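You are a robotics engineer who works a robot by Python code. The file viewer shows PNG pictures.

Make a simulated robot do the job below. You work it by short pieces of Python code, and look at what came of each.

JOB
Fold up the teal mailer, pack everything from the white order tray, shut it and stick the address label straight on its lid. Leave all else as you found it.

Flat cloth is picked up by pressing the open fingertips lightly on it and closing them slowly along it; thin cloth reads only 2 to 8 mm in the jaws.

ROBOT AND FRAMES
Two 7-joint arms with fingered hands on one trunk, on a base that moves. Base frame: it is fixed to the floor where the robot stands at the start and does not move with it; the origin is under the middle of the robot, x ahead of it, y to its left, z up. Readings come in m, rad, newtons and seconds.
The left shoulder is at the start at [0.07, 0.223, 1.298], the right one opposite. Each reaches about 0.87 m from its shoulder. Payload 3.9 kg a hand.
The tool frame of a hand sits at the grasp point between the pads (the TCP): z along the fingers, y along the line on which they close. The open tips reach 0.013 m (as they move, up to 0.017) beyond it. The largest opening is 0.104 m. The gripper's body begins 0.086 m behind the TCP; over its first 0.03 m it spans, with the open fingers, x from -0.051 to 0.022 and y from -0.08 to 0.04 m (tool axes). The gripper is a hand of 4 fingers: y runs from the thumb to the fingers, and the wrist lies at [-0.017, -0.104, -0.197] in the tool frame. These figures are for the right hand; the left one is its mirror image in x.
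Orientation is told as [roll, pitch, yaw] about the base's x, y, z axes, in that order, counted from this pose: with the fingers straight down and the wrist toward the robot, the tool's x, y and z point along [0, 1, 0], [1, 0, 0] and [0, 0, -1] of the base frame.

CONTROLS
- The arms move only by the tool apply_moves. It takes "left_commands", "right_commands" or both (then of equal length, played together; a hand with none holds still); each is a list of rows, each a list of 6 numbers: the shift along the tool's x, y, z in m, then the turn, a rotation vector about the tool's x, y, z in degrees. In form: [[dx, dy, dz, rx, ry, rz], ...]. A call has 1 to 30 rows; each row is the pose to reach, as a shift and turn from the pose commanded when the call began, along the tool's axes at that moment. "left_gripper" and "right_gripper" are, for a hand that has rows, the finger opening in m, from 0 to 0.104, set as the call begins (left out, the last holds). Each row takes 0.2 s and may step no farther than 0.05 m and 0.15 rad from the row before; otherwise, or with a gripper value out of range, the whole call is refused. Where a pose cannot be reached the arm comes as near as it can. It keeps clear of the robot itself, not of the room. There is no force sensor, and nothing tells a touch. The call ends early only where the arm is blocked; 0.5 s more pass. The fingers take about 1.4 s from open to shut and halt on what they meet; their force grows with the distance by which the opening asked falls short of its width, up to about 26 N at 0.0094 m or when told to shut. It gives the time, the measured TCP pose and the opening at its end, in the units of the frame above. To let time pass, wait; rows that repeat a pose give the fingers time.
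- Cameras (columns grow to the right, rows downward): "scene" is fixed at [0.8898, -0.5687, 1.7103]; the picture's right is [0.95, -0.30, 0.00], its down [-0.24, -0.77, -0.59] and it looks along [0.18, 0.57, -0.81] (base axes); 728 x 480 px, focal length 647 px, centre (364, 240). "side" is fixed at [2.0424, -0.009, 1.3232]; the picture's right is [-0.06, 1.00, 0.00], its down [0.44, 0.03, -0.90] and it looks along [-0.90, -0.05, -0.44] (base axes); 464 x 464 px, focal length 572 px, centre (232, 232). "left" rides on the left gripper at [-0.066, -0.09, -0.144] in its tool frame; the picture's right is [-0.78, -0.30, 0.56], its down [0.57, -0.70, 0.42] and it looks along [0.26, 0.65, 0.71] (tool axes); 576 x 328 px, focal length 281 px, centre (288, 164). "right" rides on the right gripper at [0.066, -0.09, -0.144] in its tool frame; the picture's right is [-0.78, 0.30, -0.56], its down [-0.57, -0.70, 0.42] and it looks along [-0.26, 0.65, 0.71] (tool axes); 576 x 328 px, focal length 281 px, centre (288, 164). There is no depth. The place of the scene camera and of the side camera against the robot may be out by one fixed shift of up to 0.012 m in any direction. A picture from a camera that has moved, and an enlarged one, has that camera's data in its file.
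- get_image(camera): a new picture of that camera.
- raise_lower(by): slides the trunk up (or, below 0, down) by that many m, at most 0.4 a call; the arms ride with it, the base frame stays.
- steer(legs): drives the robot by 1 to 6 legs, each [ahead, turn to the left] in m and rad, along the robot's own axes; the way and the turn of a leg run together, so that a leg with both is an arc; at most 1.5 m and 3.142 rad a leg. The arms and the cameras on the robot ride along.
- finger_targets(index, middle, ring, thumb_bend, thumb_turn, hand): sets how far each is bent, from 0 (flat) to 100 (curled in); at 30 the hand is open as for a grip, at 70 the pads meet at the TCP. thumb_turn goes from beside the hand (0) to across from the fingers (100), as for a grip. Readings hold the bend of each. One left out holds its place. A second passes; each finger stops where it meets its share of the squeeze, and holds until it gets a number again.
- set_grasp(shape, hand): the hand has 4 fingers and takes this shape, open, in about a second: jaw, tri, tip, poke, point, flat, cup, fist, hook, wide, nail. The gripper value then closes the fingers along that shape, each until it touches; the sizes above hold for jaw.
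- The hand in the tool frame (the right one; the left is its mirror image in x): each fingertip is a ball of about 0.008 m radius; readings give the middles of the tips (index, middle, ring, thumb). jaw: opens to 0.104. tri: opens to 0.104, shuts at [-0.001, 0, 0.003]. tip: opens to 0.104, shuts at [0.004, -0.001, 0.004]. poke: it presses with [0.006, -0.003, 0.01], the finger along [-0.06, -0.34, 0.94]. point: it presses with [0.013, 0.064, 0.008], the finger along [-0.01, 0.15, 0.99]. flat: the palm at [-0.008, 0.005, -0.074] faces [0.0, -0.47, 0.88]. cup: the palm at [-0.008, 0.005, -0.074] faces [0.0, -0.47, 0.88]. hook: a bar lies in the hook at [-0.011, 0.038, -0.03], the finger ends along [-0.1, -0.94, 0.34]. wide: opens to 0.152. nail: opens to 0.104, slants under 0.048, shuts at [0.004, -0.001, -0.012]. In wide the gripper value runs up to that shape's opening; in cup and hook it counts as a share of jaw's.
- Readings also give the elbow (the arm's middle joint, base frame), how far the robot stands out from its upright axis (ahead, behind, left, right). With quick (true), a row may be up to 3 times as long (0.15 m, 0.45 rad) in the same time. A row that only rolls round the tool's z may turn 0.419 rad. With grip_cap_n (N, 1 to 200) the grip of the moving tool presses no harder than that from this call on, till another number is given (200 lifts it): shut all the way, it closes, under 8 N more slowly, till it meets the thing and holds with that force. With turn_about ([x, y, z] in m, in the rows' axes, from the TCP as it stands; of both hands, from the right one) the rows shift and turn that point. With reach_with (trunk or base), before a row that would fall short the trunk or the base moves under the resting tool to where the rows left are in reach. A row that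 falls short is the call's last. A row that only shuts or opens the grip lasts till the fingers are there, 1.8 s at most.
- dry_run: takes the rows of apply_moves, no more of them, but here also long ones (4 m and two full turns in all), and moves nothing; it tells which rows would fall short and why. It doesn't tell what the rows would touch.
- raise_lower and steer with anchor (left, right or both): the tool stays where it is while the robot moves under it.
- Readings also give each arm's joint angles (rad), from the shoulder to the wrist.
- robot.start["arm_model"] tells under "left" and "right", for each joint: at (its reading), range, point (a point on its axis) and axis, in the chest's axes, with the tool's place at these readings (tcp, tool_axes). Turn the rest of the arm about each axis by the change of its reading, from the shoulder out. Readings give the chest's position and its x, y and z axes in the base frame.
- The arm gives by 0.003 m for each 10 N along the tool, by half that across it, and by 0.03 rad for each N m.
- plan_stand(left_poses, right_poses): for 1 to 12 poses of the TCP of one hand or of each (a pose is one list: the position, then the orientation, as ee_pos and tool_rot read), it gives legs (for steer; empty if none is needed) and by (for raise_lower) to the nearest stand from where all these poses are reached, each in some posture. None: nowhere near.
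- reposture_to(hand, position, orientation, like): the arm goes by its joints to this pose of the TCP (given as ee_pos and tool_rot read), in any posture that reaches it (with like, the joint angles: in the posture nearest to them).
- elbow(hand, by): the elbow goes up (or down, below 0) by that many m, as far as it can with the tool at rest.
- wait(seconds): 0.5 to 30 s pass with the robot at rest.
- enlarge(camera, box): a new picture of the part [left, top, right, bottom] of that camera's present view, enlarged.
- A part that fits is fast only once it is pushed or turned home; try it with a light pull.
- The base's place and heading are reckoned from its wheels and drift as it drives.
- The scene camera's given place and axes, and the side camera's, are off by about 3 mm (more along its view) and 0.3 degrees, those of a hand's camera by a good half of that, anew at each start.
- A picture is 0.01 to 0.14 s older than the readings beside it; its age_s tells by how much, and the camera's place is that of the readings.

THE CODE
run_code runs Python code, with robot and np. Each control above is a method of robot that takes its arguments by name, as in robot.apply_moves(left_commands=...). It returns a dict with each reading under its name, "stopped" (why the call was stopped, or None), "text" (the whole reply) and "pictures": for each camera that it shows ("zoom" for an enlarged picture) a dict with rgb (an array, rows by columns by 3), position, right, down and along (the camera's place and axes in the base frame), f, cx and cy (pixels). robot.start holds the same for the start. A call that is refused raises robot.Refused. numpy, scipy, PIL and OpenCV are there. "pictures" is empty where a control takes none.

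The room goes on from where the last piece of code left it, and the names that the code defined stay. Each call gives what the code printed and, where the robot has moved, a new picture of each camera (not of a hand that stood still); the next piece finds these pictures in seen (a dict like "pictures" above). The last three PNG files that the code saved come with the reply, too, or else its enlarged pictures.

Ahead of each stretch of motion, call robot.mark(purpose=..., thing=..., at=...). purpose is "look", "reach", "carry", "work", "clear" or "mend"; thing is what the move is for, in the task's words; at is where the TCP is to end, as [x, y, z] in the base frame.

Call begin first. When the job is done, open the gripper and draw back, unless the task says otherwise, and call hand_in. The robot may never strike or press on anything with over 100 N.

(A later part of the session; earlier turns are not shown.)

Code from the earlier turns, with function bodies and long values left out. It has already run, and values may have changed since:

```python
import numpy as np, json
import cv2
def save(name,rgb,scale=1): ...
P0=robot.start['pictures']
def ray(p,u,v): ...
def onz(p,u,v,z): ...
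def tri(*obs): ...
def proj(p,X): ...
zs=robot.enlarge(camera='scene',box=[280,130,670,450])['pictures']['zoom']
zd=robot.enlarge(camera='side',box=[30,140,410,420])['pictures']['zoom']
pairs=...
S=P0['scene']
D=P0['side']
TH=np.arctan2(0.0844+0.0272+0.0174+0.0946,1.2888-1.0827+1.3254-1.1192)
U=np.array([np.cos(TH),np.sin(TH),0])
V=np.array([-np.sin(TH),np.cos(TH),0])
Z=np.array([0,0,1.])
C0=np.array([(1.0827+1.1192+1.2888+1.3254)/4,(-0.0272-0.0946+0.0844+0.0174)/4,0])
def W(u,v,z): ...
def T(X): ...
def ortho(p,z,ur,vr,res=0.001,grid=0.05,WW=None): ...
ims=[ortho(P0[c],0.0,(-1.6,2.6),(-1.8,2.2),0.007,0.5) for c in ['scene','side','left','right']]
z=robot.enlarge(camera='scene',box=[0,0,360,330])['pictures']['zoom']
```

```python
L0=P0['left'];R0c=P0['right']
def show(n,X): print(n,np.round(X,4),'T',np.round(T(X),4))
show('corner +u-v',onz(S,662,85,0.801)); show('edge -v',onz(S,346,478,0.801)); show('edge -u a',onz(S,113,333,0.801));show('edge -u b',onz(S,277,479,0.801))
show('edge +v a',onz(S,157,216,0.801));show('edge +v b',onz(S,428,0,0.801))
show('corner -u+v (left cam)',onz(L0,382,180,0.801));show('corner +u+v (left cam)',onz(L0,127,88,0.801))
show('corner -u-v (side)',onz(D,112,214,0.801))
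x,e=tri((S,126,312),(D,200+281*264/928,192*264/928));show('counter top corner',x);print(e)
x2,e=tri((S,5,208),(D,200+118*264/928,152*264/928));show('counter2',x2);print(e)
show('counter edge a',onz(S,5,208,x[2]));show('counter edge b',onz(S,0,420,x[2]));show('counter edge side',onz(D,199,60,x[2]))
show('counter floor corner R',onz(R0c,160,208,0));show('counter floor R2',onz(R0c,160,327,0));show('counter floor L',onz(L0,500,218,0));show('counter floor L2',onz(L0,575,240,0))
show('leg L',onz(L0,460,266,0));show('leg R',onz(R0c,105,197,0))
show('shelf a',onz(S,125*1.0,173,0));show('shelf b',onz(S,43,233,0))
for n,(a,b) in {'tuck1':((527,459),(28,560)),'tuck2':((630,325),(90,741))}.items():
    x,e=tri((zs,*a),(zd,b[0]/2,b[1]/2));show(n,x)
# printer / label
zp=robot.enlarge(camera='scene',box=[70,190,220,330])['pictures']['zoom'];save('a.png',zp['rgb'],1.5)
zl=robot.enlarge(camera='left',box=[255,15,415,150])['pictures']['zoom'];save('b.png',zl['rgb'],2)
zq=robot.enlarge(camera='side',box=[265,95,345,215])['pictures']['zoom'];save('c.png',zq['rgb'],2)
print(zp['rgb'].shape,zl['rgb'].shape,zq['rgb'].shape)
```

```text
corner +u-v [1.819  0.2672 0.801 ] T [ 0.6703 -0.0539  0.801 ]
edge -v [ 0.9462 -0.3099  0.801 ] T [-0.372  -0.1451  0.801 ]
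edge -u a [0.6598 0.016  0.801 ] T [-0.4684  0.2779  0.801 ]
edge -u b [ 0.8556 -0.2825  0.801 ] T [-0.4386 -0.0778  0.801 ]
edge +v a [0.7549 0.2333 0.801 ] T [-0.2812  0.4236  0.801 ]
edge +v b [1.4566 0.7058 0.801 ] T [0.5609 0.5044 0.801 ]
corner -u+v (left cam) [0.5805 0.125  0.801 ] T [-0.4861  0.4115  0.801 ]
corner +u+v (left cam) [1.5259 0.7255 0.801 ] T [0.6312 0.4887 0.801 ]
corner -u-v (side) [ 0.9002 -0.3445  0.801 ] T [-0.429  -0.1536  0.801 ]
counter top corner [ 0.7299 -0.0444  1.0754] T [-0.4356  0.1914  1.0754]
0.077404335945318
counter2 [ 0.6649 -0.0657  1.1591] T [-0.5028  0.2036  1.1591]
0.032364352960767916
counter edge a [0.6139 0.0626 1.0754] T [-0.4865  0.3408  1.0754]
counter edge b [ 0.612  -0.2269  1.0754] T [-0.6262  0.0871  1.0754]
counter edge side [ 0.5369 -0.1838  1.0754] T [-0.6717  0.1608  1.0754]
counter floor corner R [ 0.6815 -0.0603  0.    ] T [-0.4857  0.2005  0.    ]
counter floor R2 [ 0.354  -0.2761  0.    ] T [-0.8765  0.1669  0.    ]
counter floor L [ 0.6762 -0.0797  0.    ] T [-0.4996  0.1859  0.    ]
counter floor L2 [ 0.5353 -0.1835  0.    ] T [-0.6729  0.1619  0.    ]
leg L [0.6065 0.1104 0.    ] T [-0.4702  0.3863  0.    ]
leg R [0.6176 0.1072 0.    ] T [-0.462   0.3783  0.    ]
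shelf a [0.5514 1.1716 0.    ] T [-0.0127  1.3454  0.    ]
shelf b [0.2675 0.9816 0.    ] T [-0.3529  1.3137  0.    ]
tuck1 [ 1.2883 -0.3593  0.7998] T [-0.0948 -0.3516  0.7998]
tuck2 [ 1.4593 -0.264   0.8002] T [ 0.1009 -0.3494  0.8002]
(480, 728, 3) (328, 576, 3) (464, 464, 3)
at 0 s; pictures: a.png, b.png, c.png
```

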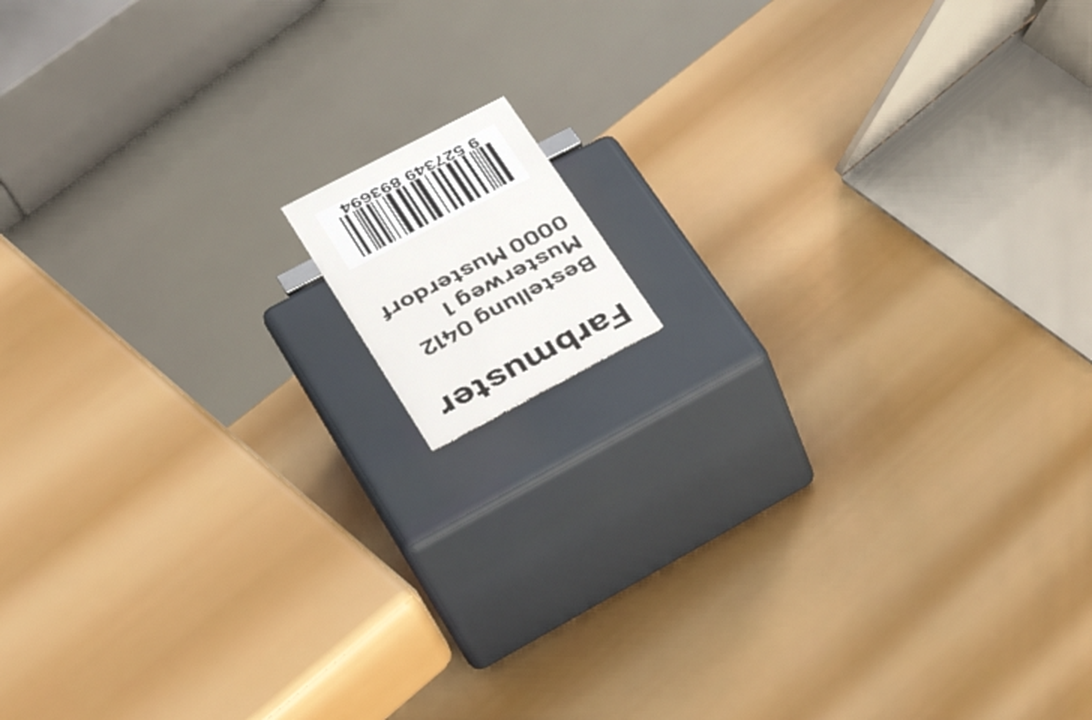

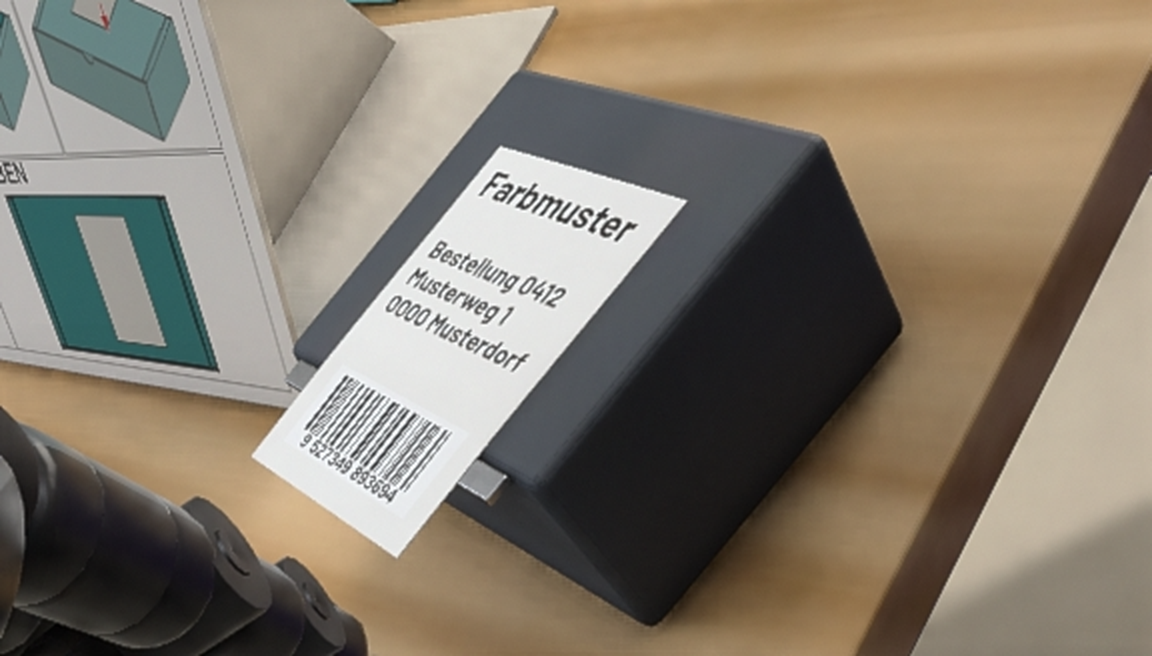

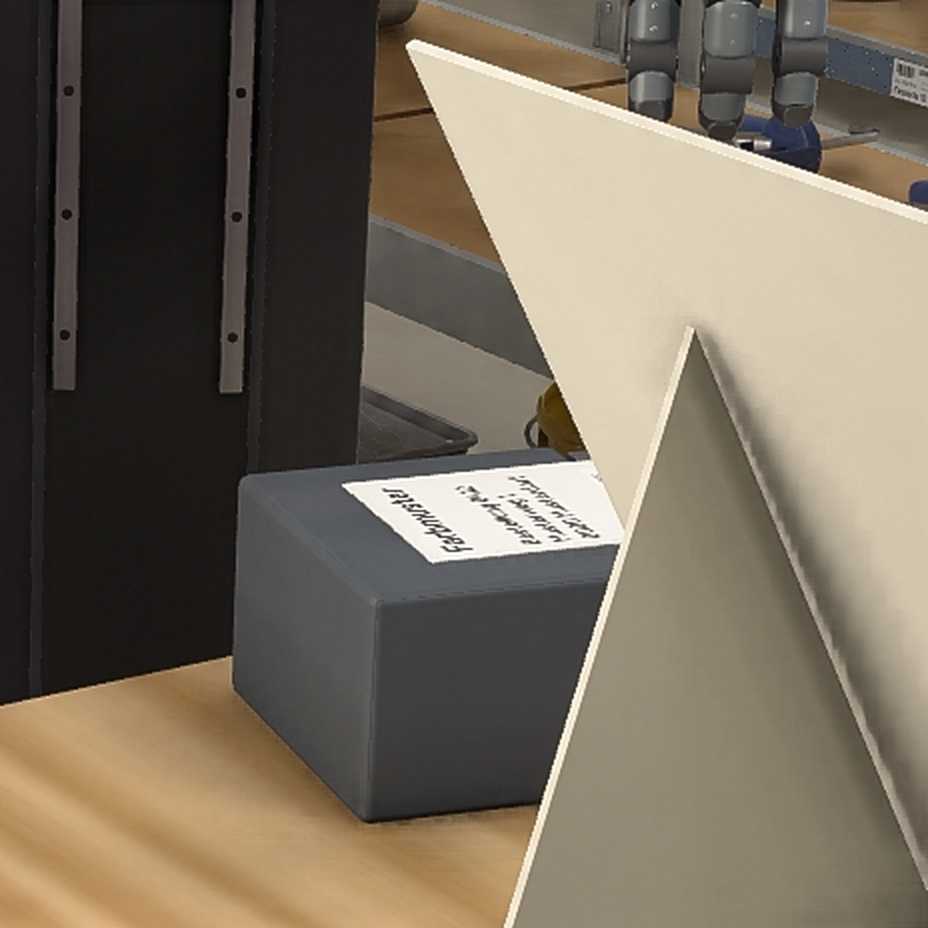

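```python
from scipy.spatial.transform import Rotation as Rot, Slerp
TA=np.radians(33.5);TC=np.array([1.206,0.193,0])
Aax=np.array([np.cos(TA),np.sin(TA),0]);Bax=np.array([-np.sin(TA),np.cos(TA),0])
def TB(X): d=np.array(X,float)-TC;return np.array([d@Aax,d@Bax,d[2]])
def WB(a,b,z): return TC+Aax*a+Bax*b+Z*z
def show(n,X): print(n,np.round(X,4),'TB',np.round(TB(X),4))
x,e=tri((S,123,310),(D,199,60));show('counter inner corner',x);print(e)
show('counter aisle corner',onz(D,280,55,x[2]));show('counter edge a',onz(S,5,208,x[2]));show('aisle edge',onz(D,259,45,x[2]))
show('R cam counter top',onz(R0c,505,0,x[2]-0.03));show('R cam counter top',onz(R0c,576,100,x[2]-0.03))
show('floor corner',onz(R0c,160,208,0));show('base bit',onz(R0c,10,324,0.25));show('base bit',onz(R0c,10,324,0.0))
show('robot',[0,0,0]);show('rhand',robot.start['right_ee_pos']);show('lhand',robot.start['left_ee_pos'])
for n,a,b in [('lab far R',(431,450),(687,200)),('lab far L',(663,326),(498,147)),('lab near R',(282,208),(399,557)),('lab near L',(503,96),(252,457)),('pr far R bot',(478,667),(901,328)),('pr far R top',(414,547),(822,137))]:
    x,e=tri((zp,a[0]/1.5,a[1]/1.5),(zl,b[0]/2,b[1]/2));show(n,x);print(e)
show('sign foot -a',onz(S,203,224,0.803));show('sign plate -a',onz(S,279,280,0.803));show('sign plate +a',onz(S,427,141,0.803));show('sign top +a',onz(S,419,18,1.066));show('sign top -a',onz(S,238,159,1.066))
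for n,p in {'t1':(385,64),'t2':(476,113),'t3':(550,38),'t4':(464,-3)}.items(): show(n,onz(S,*p,0.82))
save('a.png',ortho(S,0.803,(-0.7,0.7),(-0.6,0.45),0.0012,0.1,WB))
```

```text
counter inner corner [ 0.7508 -0.1587  1.1108] TB [-0.5737 -0.0421  1.1108]
0.00034419485977521026
counter aisle corner [0.6729 0.0201 1.1108] TB [-0.54    0.1501  1.1108]
counter edge a [0.6293 0.0274 1.1108] TB [-0.5723  0.1802  1.1108]
aisle edge [ 0.5167 -0.031   1.1108] TB [-0.6985  0.1937  1.1108]
R cam counter top [ 0.3023 -0.0798  1.0808] TB [-0.9042  0.2713  1.0808]
R cam counter top [ 0.2867 -0.086   1.0808] TB [-0.9205  0.2748  1.0808]
floor corner [ 0.6815 -0.0603  0.    ] TB [-0.5772  0.0782  0.    ]
base bit [0.2342 0.038  0.25  ] TB [-0.896   0.4071  0.25  ]
base bit [0.2273 0.0678 0.    ] TB [-0.8853  0.4358  0.    ]
robot [0 0 0] TB [-1.1122  0.5047  0.    ]
rhand [ 0.3485 -0.1281  0.9384] TB [-0.8923  0.2055  0.9384]
lhand [0.5004 0.177  0.966 ] TB [-0.5972  0.3761  0.966 ]
lab far R [0.7001 0.0621 0.8737] TB [-0.4941  0.1701  0.8737]
0.0007282873806638916
lab far L [0.7725 0.0876 0.8735] TB [-0.4196  0.1513  0.8735]
0.00020834635339864155
lab near R [0.6632 0.1708 0.8717] TB [-0.4649  0.281   0.8717]
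0.0008344940147471217
lab near L [0.7349 0.196  0.8721] TB [-0.3912  0.2625  0.8721]
0.0004953726862694955
pr far R bot [0.6895 0.0311 0.7996] TB [-0.52    0.15    0.7996]
0.0012185972965569035
pr far R top [0.6912 0.0304 0.8708] TB [-0.5191  0.1486  0.8708]
0.0015008061979676485
sign foot -a [0.8308 0.1885 0.803 ] TB [-0.3154  0.2033  0.803 ]
sign plate -a [0.9323 0.0323 0.803 ] TB [-0.3169  0.017   0.803 ]
sign plate +a [1.2835 0.2609 0.803 ] TB [0.1021 0.0138 0.803 ]
sign top +a [1.2589 0.2912 1.066 ] TB [0.0983 0.0527 1.066 ]
sign top -a [0.9116 0.0664 1.066 ] TB [-0.3154  0.0569  1.066 ]
t1 [1.2731 0.4882 0.82  ] TB [0.2189 0.2091 0.82  ]
t2 [1.3976 0.2889 0.82  ] TB [ 0.2127 -0.0257  0.82  ]
t3 [1.6512 0.4621 0.82  ] TB [ 0.5198 -0.0213  0.82  ]
t4 [1.5303 0.6647 0.82  ] TB [0.5307 0.2144 0.82  ]
at 0 s; pictures: a.png
```

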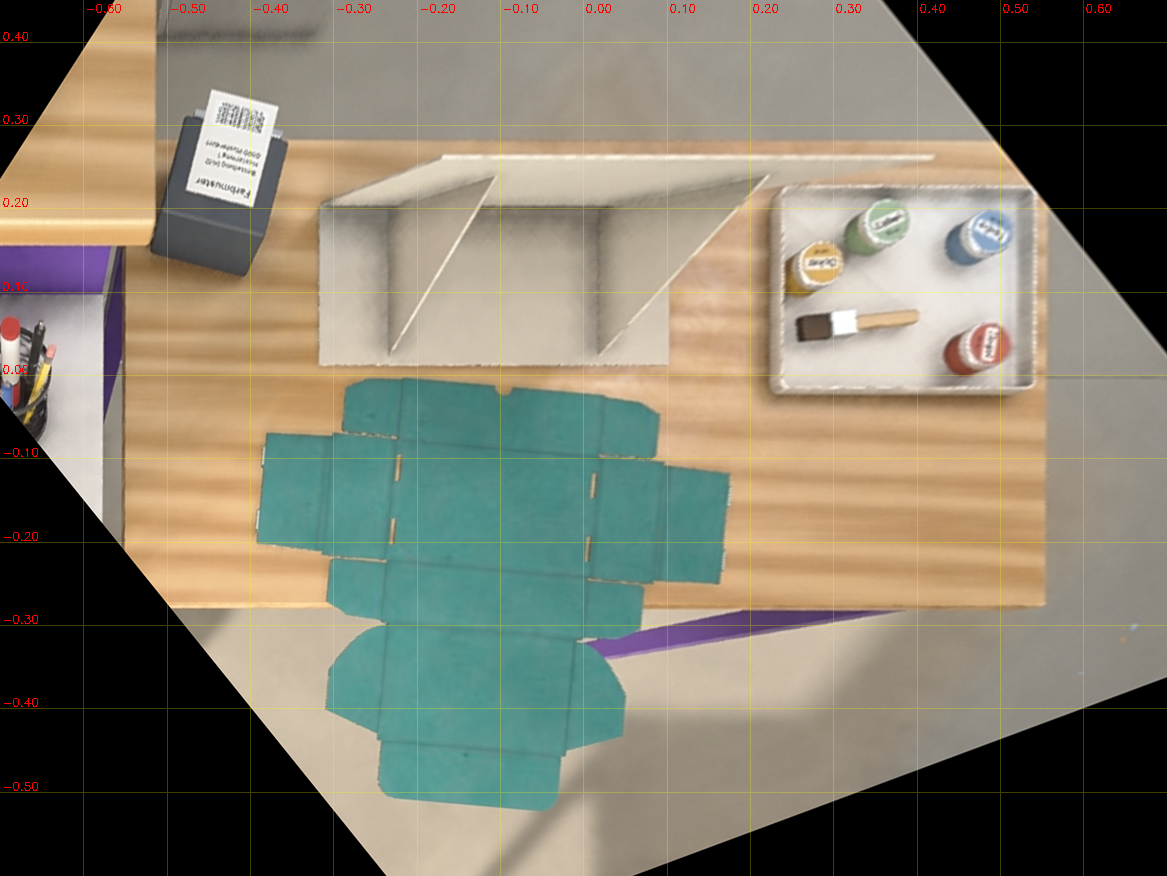

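```python
z1=robot.enlarge(camera='side',box=[230,0,464,200])['pictures']['zoom'];save('a.png',z1['rgb'],2)
z2=robot.enlarge(camera='side',box=[280,110,330,160])['pictures']['zoom'];save('b.png',z2['rgb'],1.5)
RZ0=np.array([[0,1,0],[1,0,0],[0,0,-1.]]).T
def Rm(rpy): return Rot.from_euler('xyz',rpy).as_matrix()@RZ0
def rpy(R): return Rot.from_matrix(R@RZ0.T).as_euler('xyz')
ST={'r':robot.start}
def meas(h): r=ST['r'];return np.array(r[h+'_ee_pos'],float),Rm(r[h+'_tool_rot'])
CMD={h:meas(h) for h in('left','right')}
def sync(hs=('left','right')):
    for h in hs: CMD[h]=meas(h)
def upd(r):
    ST['r']=r
    if r.get('stopped'): print('STOPPED',r['stopped'])
    return r
# arm model
AM=robot.start['arm_model']
def fk(h,q,full=False):
    m=AM[h];R=np.eye(3);t=np.zeros(3);pts=[];ax=[]
    for i in range(7):
        p=np.array(m['point'][i]);a=np.array(m['axis'][i]);a=a/np.linalg.norm(a)
        pts.append(R@p+t);ax.append(R@a)
        Ri=Rot.from_rotvec(a*(q[i]-m['at'][i])).as_matrix()
        t=t+R@(p-Ri@p);R=R@Ri
    P=R@np.array(m['tcp'])+t;Rt=R@np.array(m['tool_axes']).T
    return (P,Rt,np.array(pts),np.array(ax)) if full else (P,Rt)
for h in('left','right'):
    P,Rt,pts,ax=fk(h,robot.start[h+'_joint angles'],True);print(P,pts[1],pts[3],pts[5],np.linalg.norm(pts[3]-pts[1]),np.linalg.norm(pts[5]-pts[3]),Rt.T@(pts[5]-P))
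```

```text
[ 0.5002  0.1774 -0.3322] [0.0696 0.223  0.0001] [ 0.0928  0.2749 -0.285 ] [ 0.3958  0.1941 -0.1356] 0.2907385416603732 0.3473574582661229 [ 0.0168 -0.1044 -0.1965]
[ 0.3477 -0.1279 -0.359 ] [ 0.0594 -0.2222  0.0028] [-0.0678 -0.2628 -0.2553] [ 0.2431 -0.1448 -0.1625] 0.29062200220282175 0.3452403499197414 [-0.0168 -0.1045 -0.1966]
at 0 s; pictures: a.png, b.png
```

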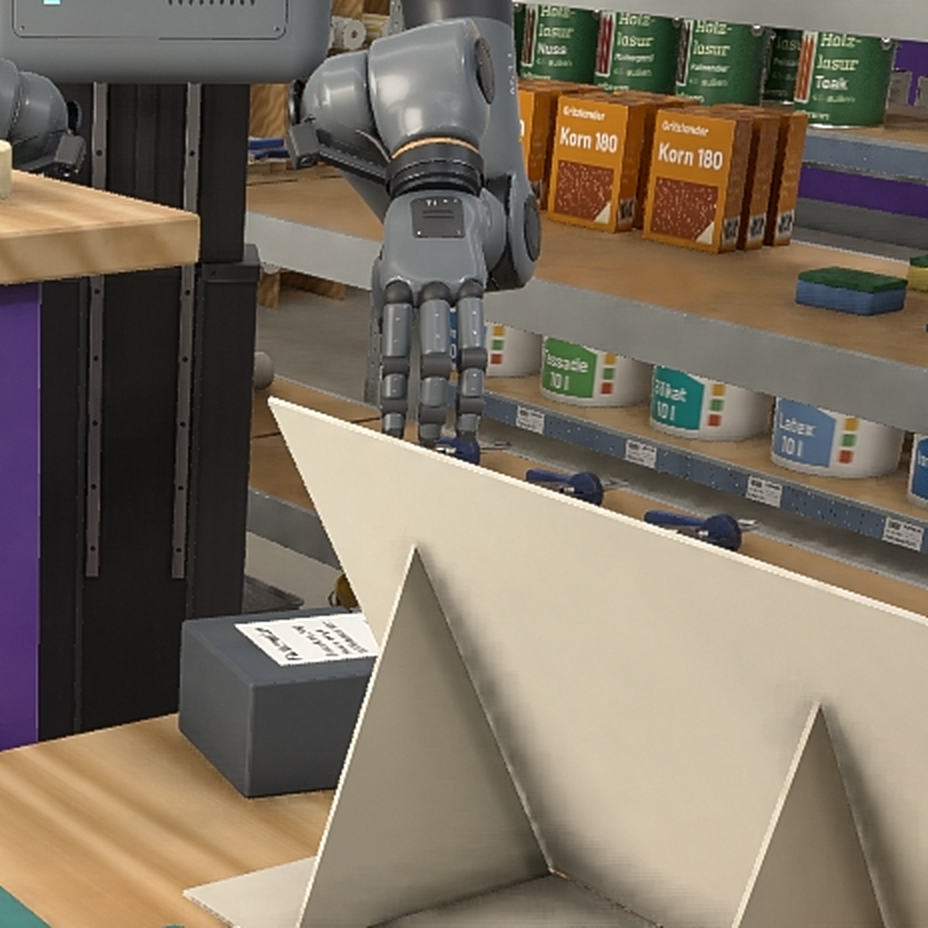

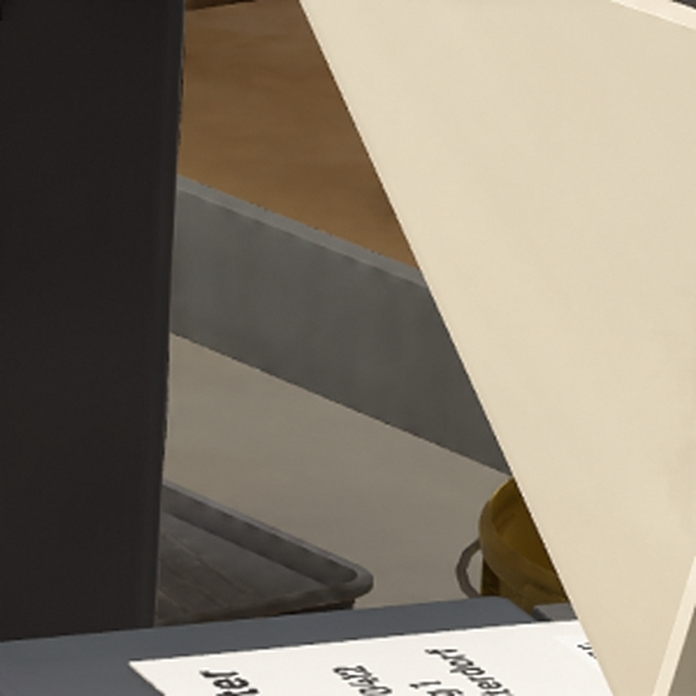

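```python
for n,(u,v) in {'shelf floor a':(170,331),'shelf floor b':(510,472)}.items(): show(n,onz(z2,u/1.5,v/1.5,0))
for zz in (0.03,0.06,0.2,0.3):
    show('tray corner %.2f'%zz,onz(z2,372/1.5,578/1.5,zz));show('tray edge %.2f'%zz,onz(z2,165/1.5,484/1.5,zz))
for zz in (0.08,0.12,0.2,0.3): show('can left %.2f'%zz,onz(z2,480/1.5,520/1.5,zz))
for zz in (0.0,0.1,0.2,0.3): print(zz,proj(z2,[0,0.2,zz])*1.5,proj(z2,[-0.235,0.25,zz])*1.5,proj(z2,[0.25,0.25,zz])*1.5)
z3=robot.enlarge(camera='right',box=[0,230,170,328])['pictures']['zoom']
z3=robot.enlarge(camera='left',box=[0,200,230,328])['pictures']['zoom']
```

```text
shelf floor a [-2.5064  0.2094  0.    ] TB [-3.0867  2.0627  0.    ]
shelf floor b [-2.2426  0.3875  0.    ] TB [-2.7684  2.0656  0.    ]
tray corner 0.03 [-1.9567  0.2936  0.03  ] TB [-2.5819  1.8295  0.03  ]
tray edge 0.03 [-2.1128  0.1917  0.03  ] TB [-2.7682  1.8307  0.03  ]
tray corner 0.06 [-1.864   0.2865  0.06  ] TB [-2.5084  1.7724  0.06  ]
tray edge 0.06 [-2.0164  0.187   0.06  ] TB [-2.6904  1.7736  0.06  ]
tray corner 0.20 [-1.431   0.2538  0.2   ] TB [-2.1654  1.5062  0.2   ]
tray edge 0.20 [-1.5666  0.1653  0.2   ] TB [-2.3273  1.5072  0.2   ]
tray corner 0.30 [-1.1218  0.2304  0.3   ] TB [-1.9205  1.316   0.3   ]
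tray edge 0.30 [-1.2452  0.1498  0.3   ] TB [-2.0679  1.3169  0.3   ]
can left 0.08 [-1.9006  0.3423  0.08  ] TB [-2.5081  1.8392  0.08  ]
can left 0.12 [-1.7738  0.331   0.12  ] TB [-2.4086  1.7597  0.12  ]
can left 0.20 [-1.52    0.3084  0.2   ] TB [-2.2095  1.6008  0.2   ]
can left 0.30 [-1.2029  0.2801  0.3   ] TB [-1.9606  1.4022  0.3   ]
0.0 [ 427.251  2691.6751] [ 534.93   2302.3129] [ 669.7468 3201.1792]
0.1 [ 447.6434 2406.7051] [ 555.5105 2033.7957] [ 697.3064 2896.356 ]
0.2 [ 468.8096 2110.9232] [ 576.8075 1755.9313] [ 726.0254 2578.71  ]
0.3 [ 490.7943 1803.702 ] [ 598.8589 1468.2232] [ 755.9784 2247.4146]
at 0 s; pictures: 017_zoom.png, 018_zoom.png
```

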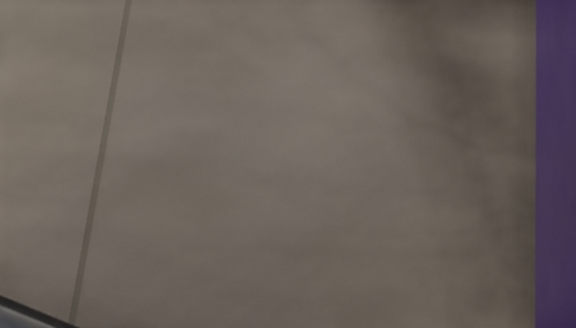

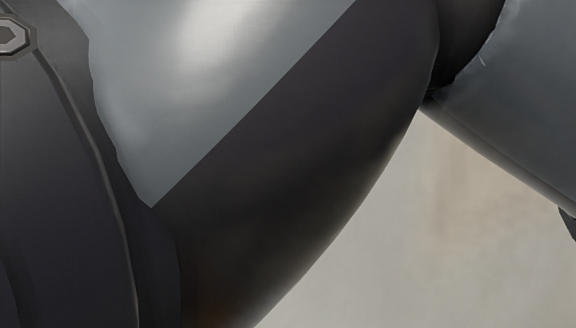

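```python
from scipy.optimize import least_squares
def ik(h,P,R,q0=None,n=6):
    m=AM[h];lo=np.array(m['range'])[:,0]+0.03;hi=np.array(m['range'])[:,1]-0.03
    q0=np.array(m['at']) if q0 is None else np.array(q0)
    best=None;rng=np.random.default_rng(0)
    for k in range(n):
        qs=np.clip(q0+(rng.normal(size=7)*0.5 if k else 0),lo+1e-3,hi-1e-3)
        def f(q):
            p,r=fk(h,q);return np.r_[p-P,0.2*Rot.from_matrix(r@R.T).as_rotvec(),0.002*(q-q0)]
        s=least_squares(f,qs,bounds=(lo,hi),max_nfev=60);e=np.linalg.norm(s.fun[:6])
        if best is None or e<best[1]-1e-4: best=(s.x,e)
        if e<0.001:break
    return best
# robot-facing frame G: x = away from the aisle (-b), y = left (+a); origin table centre
GH=TA-np.pi/2
RG=Rot.from_euler('z',GH).as_matrix()
def G(X): return RG.T@(np.array(X,float)-TC)
def WG(x,y,z): return TC+RG@np.array([x,y,z])
def RGt(roll=0,pitch=0,yaw=0): return Rm(np.radians([roll,pitch,yaw]))
def chk(h,p,R,stand,hz=1.298,q0=None):
    q,e=ik(h,np.array(p)-np.array([stand[0],stand[1],hz]),R,q0)
    P,Rt,pts,ax=fk(h,q,True)
    print(h,np.round(p,3),'err %.4f'%e,'q',np.round(q,2),'elbow',np.round(pts[3]+[stand[0],stand[1],hz],2),'reach %.3f'%np.linalg.norm(pts[5]-pts[1]));return q
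for st in [(-0.47,-0.03),(-0.43,-0.05)]:
  for pit in (0,15,30):
    R=RGt(0,pit,0);print(st,pit,R[:,2])
    q=chk('left',[-0.066,-0.108,1.045],R,st);q=chk('left',[0.204,0.45,1.045],R,st,q0=q)
```

```text
(-0.47, -0.03) 0 [ 0.  0. -1.]
left [-0.066 -0.108  1.045] err 0.0000 q [ 0.16 -0.18 -0.99  2.02 -0.54 -1.86  0.8 ] elbow [-0.34  0.12  1.02] reach 0.368
left [0.204 0.45  1.045] err 0.0001 q [ 0.6   0.62  0.17  1.28  0.58 -1.35 -0.13] elbow [-0.21  0.35  1.13] reach 0.563
(-0.47, -0.03) 15 [-0.2588  0.     -0.9659]
left [-0.066 -0.108  1.045] err 0.0001 q [ 0.83  0.33 -1.08  2.13  0.57 -1.98  1.52] elbow [-0.16  0.23  1.12] reach 0.392
left [0.204 0.45  1.045] err 0.0001 q [ 0.87  0.98 -0.52  1.03  1.11 -1.32  0.04] elbow [-0.19  0.39  1.23] reach 0.606
(-0.47, -0.03) 30 [-0.5    0.    -0.866]
left [-0.066 -0.108  1.045] err 0.0001 q [ 0.89  0.32 -0.97  2.    0.9  -1.98  1.5 ] elbow [-0.15  0.22  1.14] reach 0.433
left [0.204 0.45  1.045] err 0.0081 q [ 1.31  0.79 -1.14  0.37  1.52 -1.36 -0.17] elbow [-0.12  0.31  1.29] reach 0.644
(-0.43, -0.05) 0 [ 0.  0. -1.]
left [-0.066 -0.108  1.045] err 0.0000 q [ 0.06 -0.11 -1.09  2.16 -0.6  -1.9   0.8 ] elbow [-0.33  0.11  1.01] reach 0.329
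left [0.204 0.45  1.045] err 0.0001 q [ 0.48  0.64  0.25  1.43  0.61 -1.41 -0.16] elbow [-0.2   0.34  1.11] reach 0.541
(-0.43, -0.05) 15 [-0.2588  0.     -0.9659]
left [-0.066 -0.108  1.045] err 0.0054 q [-0.03 -0.37 -0.92  2.05 -0.61 -1.98  0.57] elbow [-0.35  0.05  1.04] reach 0.357
left [0.204 0.45  1.045] err 0.0001 q [ 0.72  0.62  0.23  1.12  0.48 -1.61 -0.22] elbow [-0.14  0.32  1.15] reach 0.582
(-0.43, -0.05) 30 [-0.5    0.    -0.866]
left [-0.066 -0.108  1.045] err 0.0001 q [ 0.87  0.42 -1.02  2.18  0.95 -1.98  1.62] elbow [-0.11  0.23  1.14] reach 0.390
left [0.204 0.45  1.045] err 0.0002 q [ 1.06  0.97 -0.75  0.77  1.27 -1.49 -0.06] elbow [-0.12  0.36  1.26] reach 0.630
at 0 s; pictures: none, as the robot has not moved
```

```python
def simlegs(p,legs):
    x,y,h=p;out=[]
    for d,t in legs:
        c=d if abs(t)<1e-6 else d*np.sin(t/2)/(t/2)
        x+=c*np.cos(h+t/2);y+=c*np.sin(h+t/2);h+=t;out.append((x,y,h))
    return out
def basepose():
    x,y,h=ST['r']['robot x, y, heading'];t=TB([x,y,0]);return t[0],t[1],h-TA
legs=[[-0.25,0.2],[0.35,0.53],[0.55,0.0]]
for o in simlegs(basepose(),legs): print(np.round(o[:2],3),np.degrees(o[2]))
robot.mark(purpose='reach',thing='instruction sign in front of the mailer',at=[0.95,0.92,0.97])
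r=upd(robot.steer(legs=legs));print(r['text']);sync()
print(basepose())
```

```text
[-1.332  0.622] -21.92625253835737
[-0.989  0.581] 8.44051060357626
[-0.445  0.662] 8.44051060357626
STOPPED stopped in leg 2: the robot was blocked (the scanner: something stands in an arm's way); the commanded pose is now the measured one
time: 8.3
left_ee_pos: [0.2982, 0.4443, 0.9661]
left_tool_rot: [0.0, -0.001, 0.51]
left_finger_gap: 0.1041
left_shape: jaw
left_bend: [30.0, 30.0, 30.0, 30.0, 98.0]
left_fingertips: [[-0.012, 0.059, 0.0032], [0.0106, 0.0596, 0.0039], [0.0346, 0.0601, 0.0006], [0.0004, -0.0604, 0.0012]]
left_joint angles: [-0.016, 0.216, -0.361, 2.161, -0.056, -1.471, 0.415]
left_elbow: [-0.1051, 0.3345, 1.0149]
right_ee_pos: [0.3131, 0.1052, 0.9394]
right_tool_rot: [-0.001, 0.0, 0.511]
right_finger_gap: 0.1036
right_shape: jaw
right_bend: [30.0, 30.0, 30.0, 30.0, 98.0]
right_fingertips: [[0.0123, 0.059, 0.0021], [-0.0114, 0.0599, 0.0041], [-0.035, 0.0604, 0.0], [0.0001, -0.0594, 0.0008]]
right_joint angles: [-0.422, 0.456, -0.754, 2.461, -0.387, -1.36, 0.733]
right_elbow: [0.0731, -0.2586, 1.0463]
trunk travel left (down, up): [-0.751, 0.189]
robot x, y, heading: [-0.0501, 0.0498, 0.512]
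stands out: [0.578, 0.239, 0.339, 0.4]
chest position: [-0.0518, 0.047, 1.2982]
chest axes: [[0.873, 0.4878, -0.0001], [-0.4878, 0.873, 0.0], [0.0001, 0.0, 1.0]]
stopped in leg 2: the robot was blocked (the scanner: something stands in an arm's way); the commanded pose is now the measured one
(np.float64(-1.1264813573952568), np.float64(0.5738755975304577), np.float64(-0.07268529941810042))
at 8 s; pictures: scene, right, left, side
```

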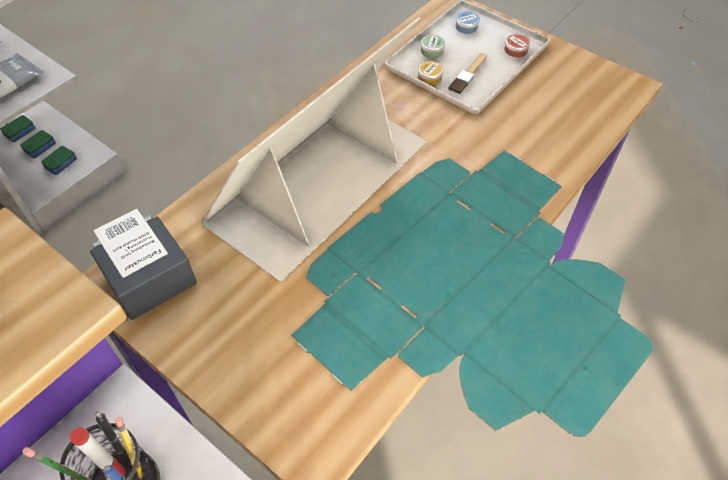

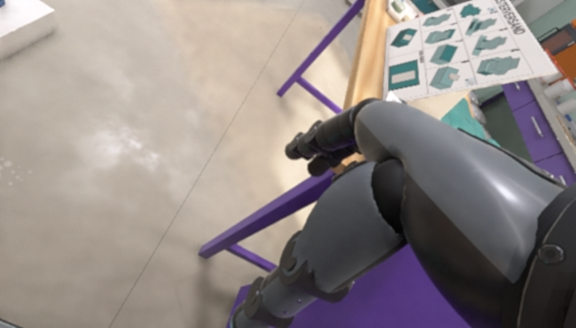

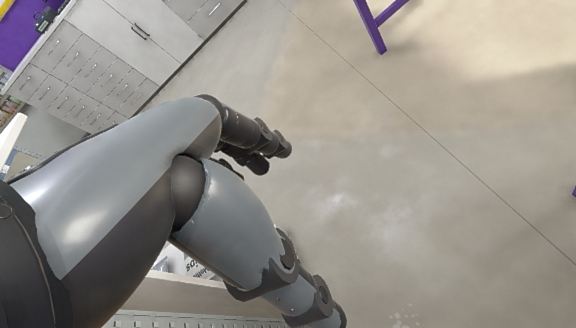

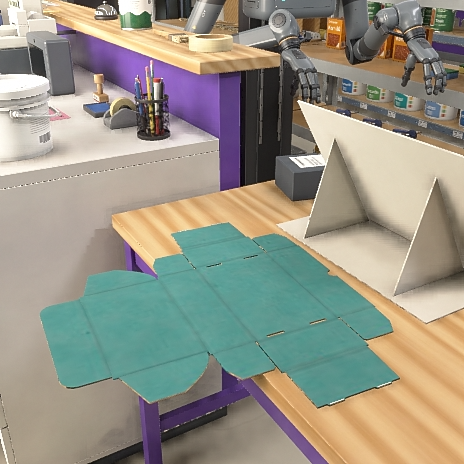

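```python
zsg=robot.enlarge(camera='right',box=[375,0,560,105])['pictures']['zoom']
def Wsign(u,v,z): return WB(-0.108-u,0.205-0.5*v,0.805+0.866*v)
save('a.png',ortho(zsg,0,(-0.23,0.23),(-0.02,0.32),0.0004,None,Wsign))
def slerp(Ra,Rb,t): return Rot.from_rotvec(Rot.from_matrix(Rb@Ra.T).as_rotvec()*t).as_matrix()@Ra
def ang(Ra,Rb): return np.linalg.norm(Rot.from_matrix(Rb@Ra.T).as_rotvec())
def resample(paths,step,rstep):
    """paths: dict hand -> list of (P,R) of equal length, first = present command. Returns equal-length dense lists."""
    n=len(next(iter(paths.values())))
    steps=step if np.ndim(step) else [step]*(n-1)
    c=[max(max(np.linalg.norm(p[i+1][0]-p[i][0])/steps[i],ang(p[i][1],p[i+1][1])/rstep) for p in paths.values())+1e-9 for i in range(n-1)]
    s=np.r_[0,np.cumsum(c)];N=max(1,int(np.ceil(s[-1]-1e-6)));out={h:[] for h in paths}
    for t in np.linspace(0,s[-1],N+1)[1:]:
        i=min(np.searchsorted(s,t-1e-12)-1,n-2);i=max(i,0);f=(t-s[i])/c[i]
        for h,p in paths.items(): out[h].append((p[i][0]+(p[i+1][0]-p[i][0])*f,slerp(p[i][1],p[i+1][1],f)))
    return out
def torows(c,poses): return [list(map(float,np.r_[c[1].T@(P-c[0]),np.degrees(Rot.from_matrix(c[1].T@R).as_rotvec())])) for P,R in poses]
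def goW(left=None,right=None,step=0.04,rstep=0.12,lg=None,rg=None,dry=False,hold=0,**kw):
    paths={}
    for h,w in(('left',left),('right',right)):
        if w is not None: paths[h]=[CMD[h]]+[(np.array(P,float),R) for P,R in w]
    n=max(len(p) for p in paths.values())
    for h in paths:
        while len(paths[h])<n: paths[h].append(paths[h][-1])
    d=resample(paths,step,rstep)
    for h in d: d[h]+= [d[h][-1]]*hold
    N=len(next(iter(d.values())))
    if dry:
        idx=np.unique(np.linspace(0,N-1,min(N,30)).round().astype(int))
        r=robot.dry_run(**{h+'_commands':torows(CMD[h],[d[h][i] for i in idx]) for h in d});print('DRY',N,r['text'][:900]);return r
    nch=int(np.ceil(N/30));b=np.linspace(0,N,nch+1).round().astype(int)
    for k in range(nch):
        a={h+'_commands':torows(CMD[h],d[h][b[k]:b[k+1]]) for h in d}
        if k==0:
            if lg is not None:a['left_gripper']=lg
            if rg is not None:a['right_gripper']=rg
        r=upd(robot.apply_moves(**a,**kw))
        if r.get('stopped'):
            print(r['text'][-600:]);sync(list(d));return r
        for h in d: CMD[h]=d[h][b[k+1]-1]
    return r
def robotW(x,y,z,roll=0,pitch=0,yaw=0):
    X,Y,H=ST['r']['robot x, y, heading'];Rz=Rot.from_euler('z',H).as_matrix()
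    return np.array([X,Y,0])+Rz@np.array([x,y,z]),Rz@RGt(roll,pitch,yaw)
r=goW(left=[robotW(0.50,0.12,1.15)],right=[robotW(0.46,-0.17,1.0),robotW(0.50,-0.18,1.15)],dry=True)
```

```text
DRY 9 every row is in reach
left fingertips at the last pose, as now bent (base frame): [[0.385, 0.418, 1.147], [0.374, 0.439, 1.146], [0.363, 0.46, 1.15], [0.275, 0.37, 1.149]]
right fingertips at the last pose, as now bent (base frame): [[0.521, 0.176, 1.146], [0.533, 0.156, 1.145], [0.545, 0.135, 1.149], [0.423, 0.107, 1.148]]
at 8 s; pictures: scene, side, a.png
```

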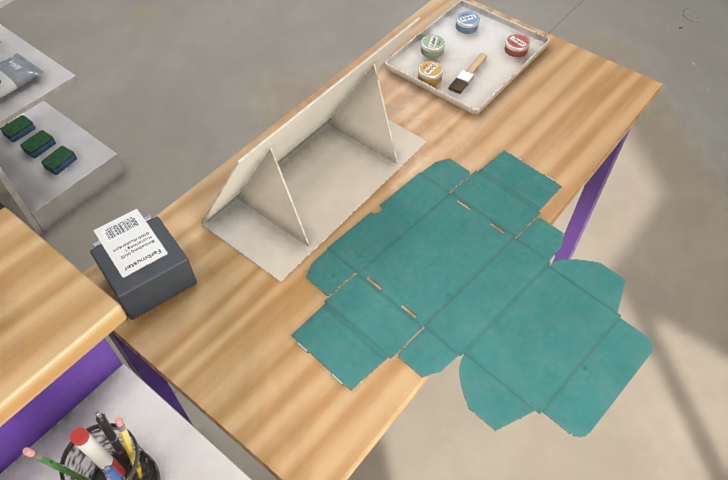

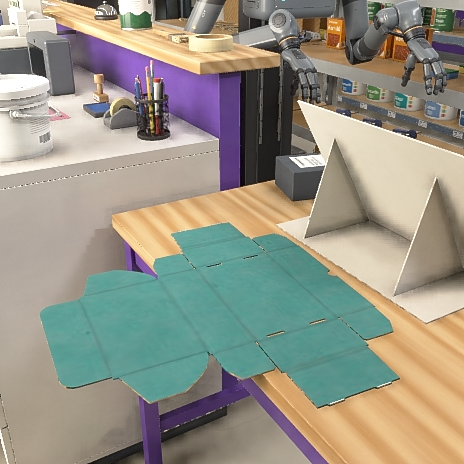

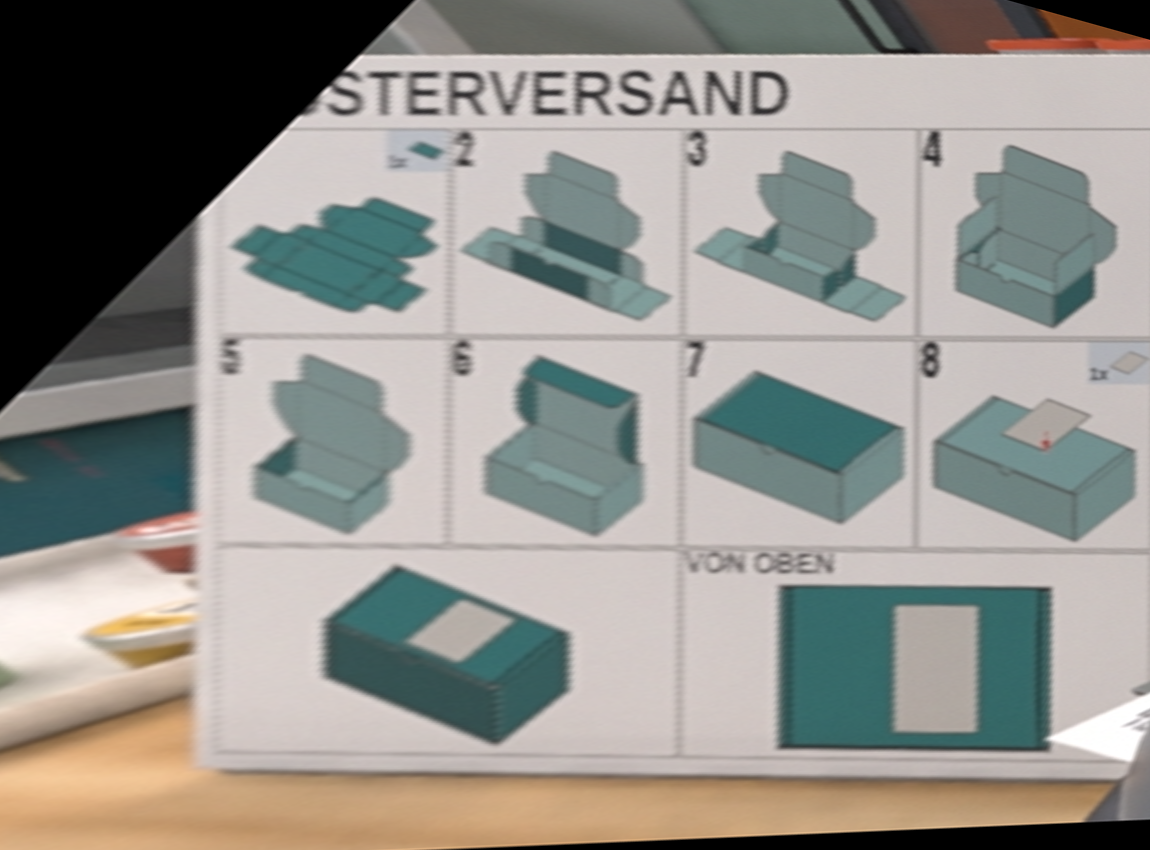

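```python
robot.mark(purpose='reach',thing='instruction sign in front of the mailer',at=list(map(float,robotW(0.50,-0.14,0.98)[0])))
r=goW(right=[robotW(0.50,-0.14,0.98)])
print(r['right_joint angles'],r['stands out'],TB(r['right_elbow']),TB(r['right_ee_pos']))
if r['stands out'][3]<0.365:
    legs=[[0.15,0.22],[0.52,0.0]]
    for o in simlegs(basepose(),legs): print(np.round(o[:2],3),np.degrees(o[2]))
    r=upd(robot.steer(legs=legs));sync();print(r['stands out'],basepose())
```

```text
[0.082, 0.297, -0.492, 2.157, -0.047, -1.534, 0.59] [0.58, 0.239, 0.339, 0.363] [-1.0304  0.2694  1.0203] [-0.6389  0.3971  0.9797]
[-0.977  0.579] 8.440510603576259
[-0.463  0.656] 8.440510603576259
[0.583, 0.242, 0.339, 0.363] (np.float64(-0.46565150914293146), np.float64(0.6455443610108529), np.float64(0.12731470058189953))
at 14 s; pictures: scene, right, left, side
```

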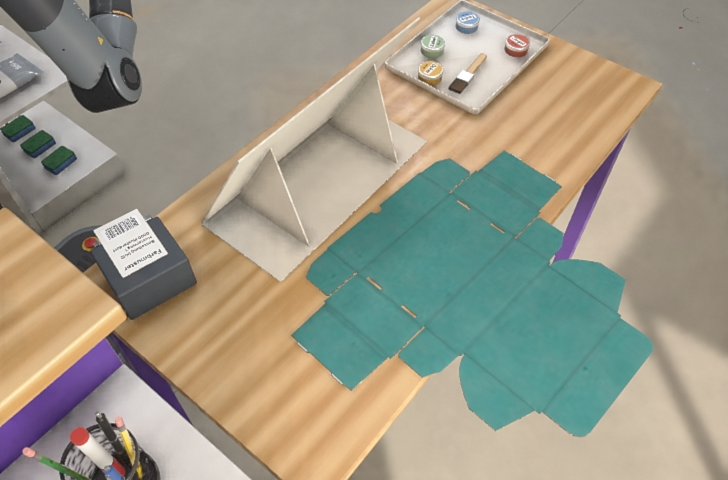

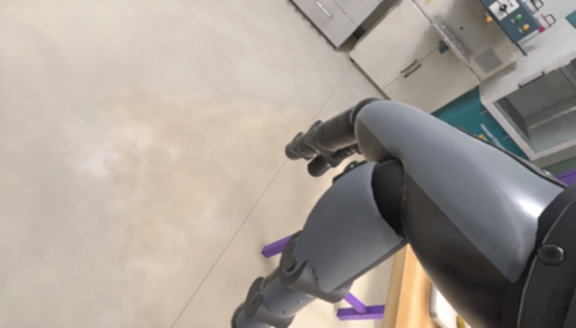

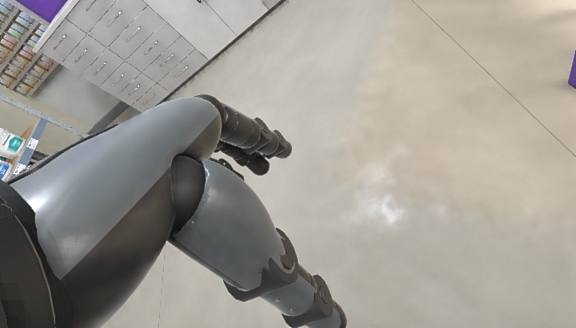

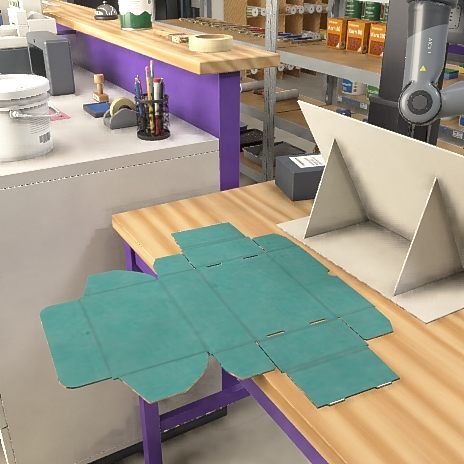

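```python
r=ST['r']
x,e=tri((seen['scene'],130,78),(seen['side'],421,106));show('elbow cap',x);print(e);show('elbow read',r['right_elbow'])
Rc=seen['right'];Lc=seen['left']
for n,p in {'machine a':(350,57),'machine b':(415,112),'cab':(335,47),'cab2':(293,3),'leg +a+b':(263,253),'leg +a-b':(338,314)}.items(): show(n,onz(Rc,*p,0))
for n,p in {'cabL a':(283,3),'cabL b':(165,103)}.items(): show(n,onz(Lc,*p,0))
for zz in (0.2,0.25,0.3,0.35): show('estop',onz(seen['scene'],90,243,zz));show('base rim',onz(seen['scene'],92,227,zz))
save('a.png',np.hstack([ortho(Rc,0,(-0.5,2.5),(-1.5,1.8),0.005,0.5,WB),ortho(Lc,0,(-0.5,2.5),(-1.5,1.8),0.005,0.5,WB)]))
z=robot.enlarge(camera='scene',box=[30,190,150,290])['pictures']['zoom'];save('b.png',z['rgb'])
```

```text
elbow cap [0.782  0.3293 1.0261] TB [-0.2783  0.3477  1.0261]
0.003320554267192327
elbow read [0.7472 0.33   1.0207] TB [-0.307   0.3675  1.0207]
machine a [3.1227 1.929  0.    ] TB [2.5565 0.3897 0.    ]
machine b [3.7997 1.3053 0.    ] TB [ 2.7768 -0.504   0.    ]
cab [2.9631 2.0207 0.    ] TB [2.474  0.5543 0.    ]
cab2 [2.6788 2.4521 0.    ] TB [2.475 1.071 0.   ]
leg +a+b [1.5117 0.6589 0.    ] TB [0.5121 0.2198 0.    ]
leg +a-b [1.7736 0.2592 0.    ] TB [ 0.5099 -0.2581  0.    ]
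cabL a [2.6794 2.3804 0.    ] TB [2.436  1.0108 0.    ]
cabL b [1.833  3.6484 0.    ] TB [2.43   2.5353 0.    ]
estop [0.469  0.7213 0.2   ] TB [-0.323   0.8473  0.2   ]
base rim [0.4783 0.7795 0.2   ] TB [-0.2831  0.8907  0.2   ]
estop [0.4829 0.6786 0.25  ] TB [-0.335  0.804  0.25 ]
base rim [0.4919 0.7349 0.25  ] TB [-0.2964  0.846   0.25  ]
estop [0.4968 0.6359 0.3   ] TB [-0.3469  0.7607  0.3   ]
base rim [0.5055 0.6902 0.3   ] TB [-0.3097  0.8013  0.3   ]
estop [0.5108 0.5932 0.35  ] TB [-0.3589  0.7174  0.35  ]
base rim [0.5191 0.6456 0.35  ] TB [-0.3229  0.7565  0.35  ]
at 14 s; pictures: a.png, b.png
```

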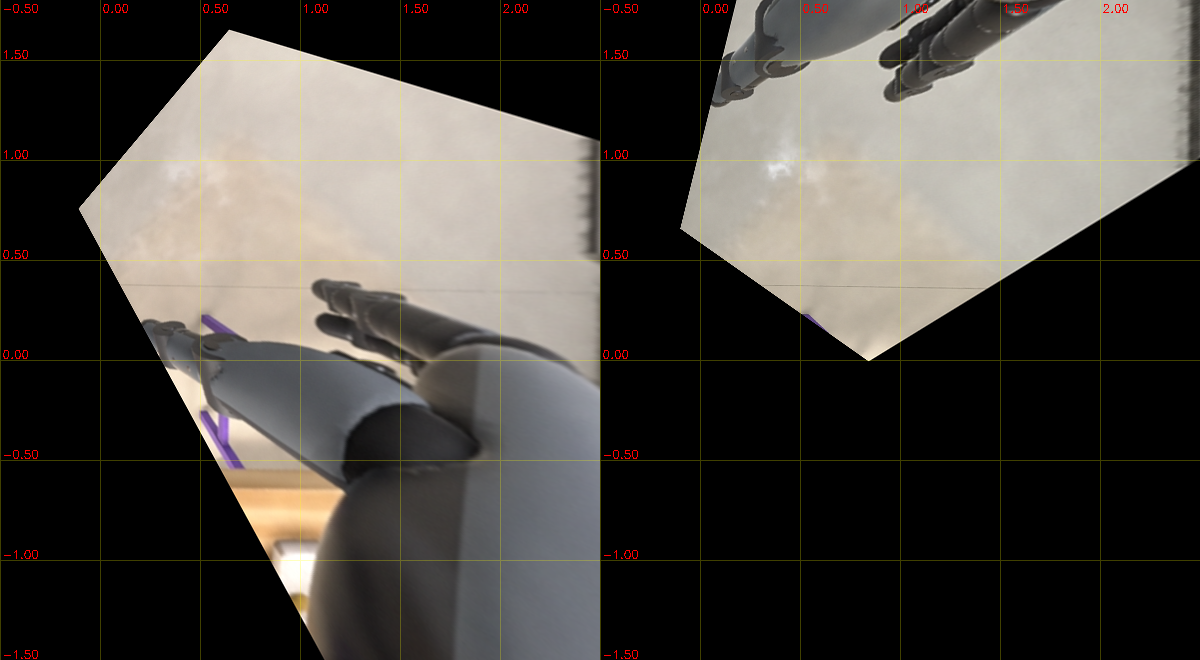

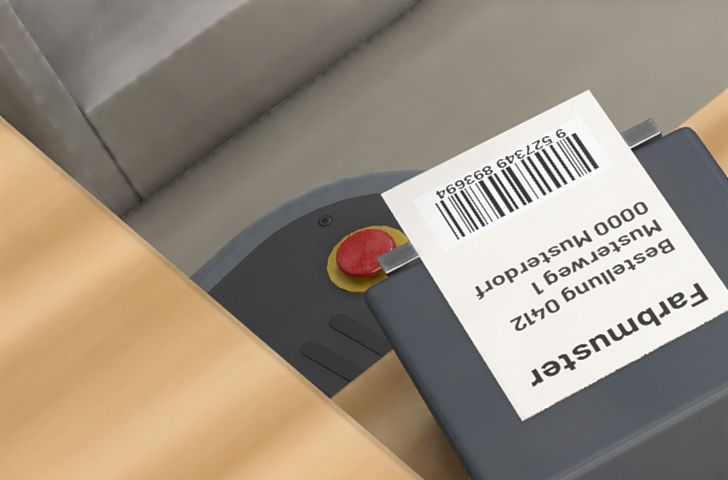

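```python
robot.mark(purpose='reach',thing='instruction sign in front of the mailer',at=list(map(float,WG(-0.066,-0.09,1.14))))
wl=[robotW(0.44,-0.03,1.14,0,8,0)];wr=[robotW(0.40,-0.30,1.14)]
d=goW(left=wl,right=wr,dry=True)
if 'every row is in reach' in d['text']:
    r=goW(left=wl,right=wr);print(r['left_joint angles'],r['right_joint angles'],r['stands out'],r['left_elbow'],r['right_elbow'])
    legs=[[0.225,0.0],[0.31,-np.pi/2-basepose()[2]]]
    for o in simlegs(basepose(),legs): print(np.round(o[:2],3),np.degrees(o[2]))
    r=upd(robot.steer(legs=legs));sync();print(r['stands out'],basepose())
```

```text
DRY 7 right hand would fall short: row 6, 7 (row 6: the arm would meet the robot's body; short by 0.036 m and 0.0 rad; another posture of the arm reaches the last pose; with reach_with the robot looks for a place from which the rows are in reach)
left fingertips at the last pose, as now bent (base frame): [[0.864, 0.765, 1.13], [0.85, 0.783, 1.129], [0.834, 0.801, 1.133], [0.767, 0.697, 1.148]]
right fingertips at the last pose, as now bent (base frame): [[0.997, 0.553, 1.137], [1.013, 0.537, 1.136], [1.028, 0.518, 1.14], [0.915, 0.466, 1.139]]
at 14 s; pictures: scene, side
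```

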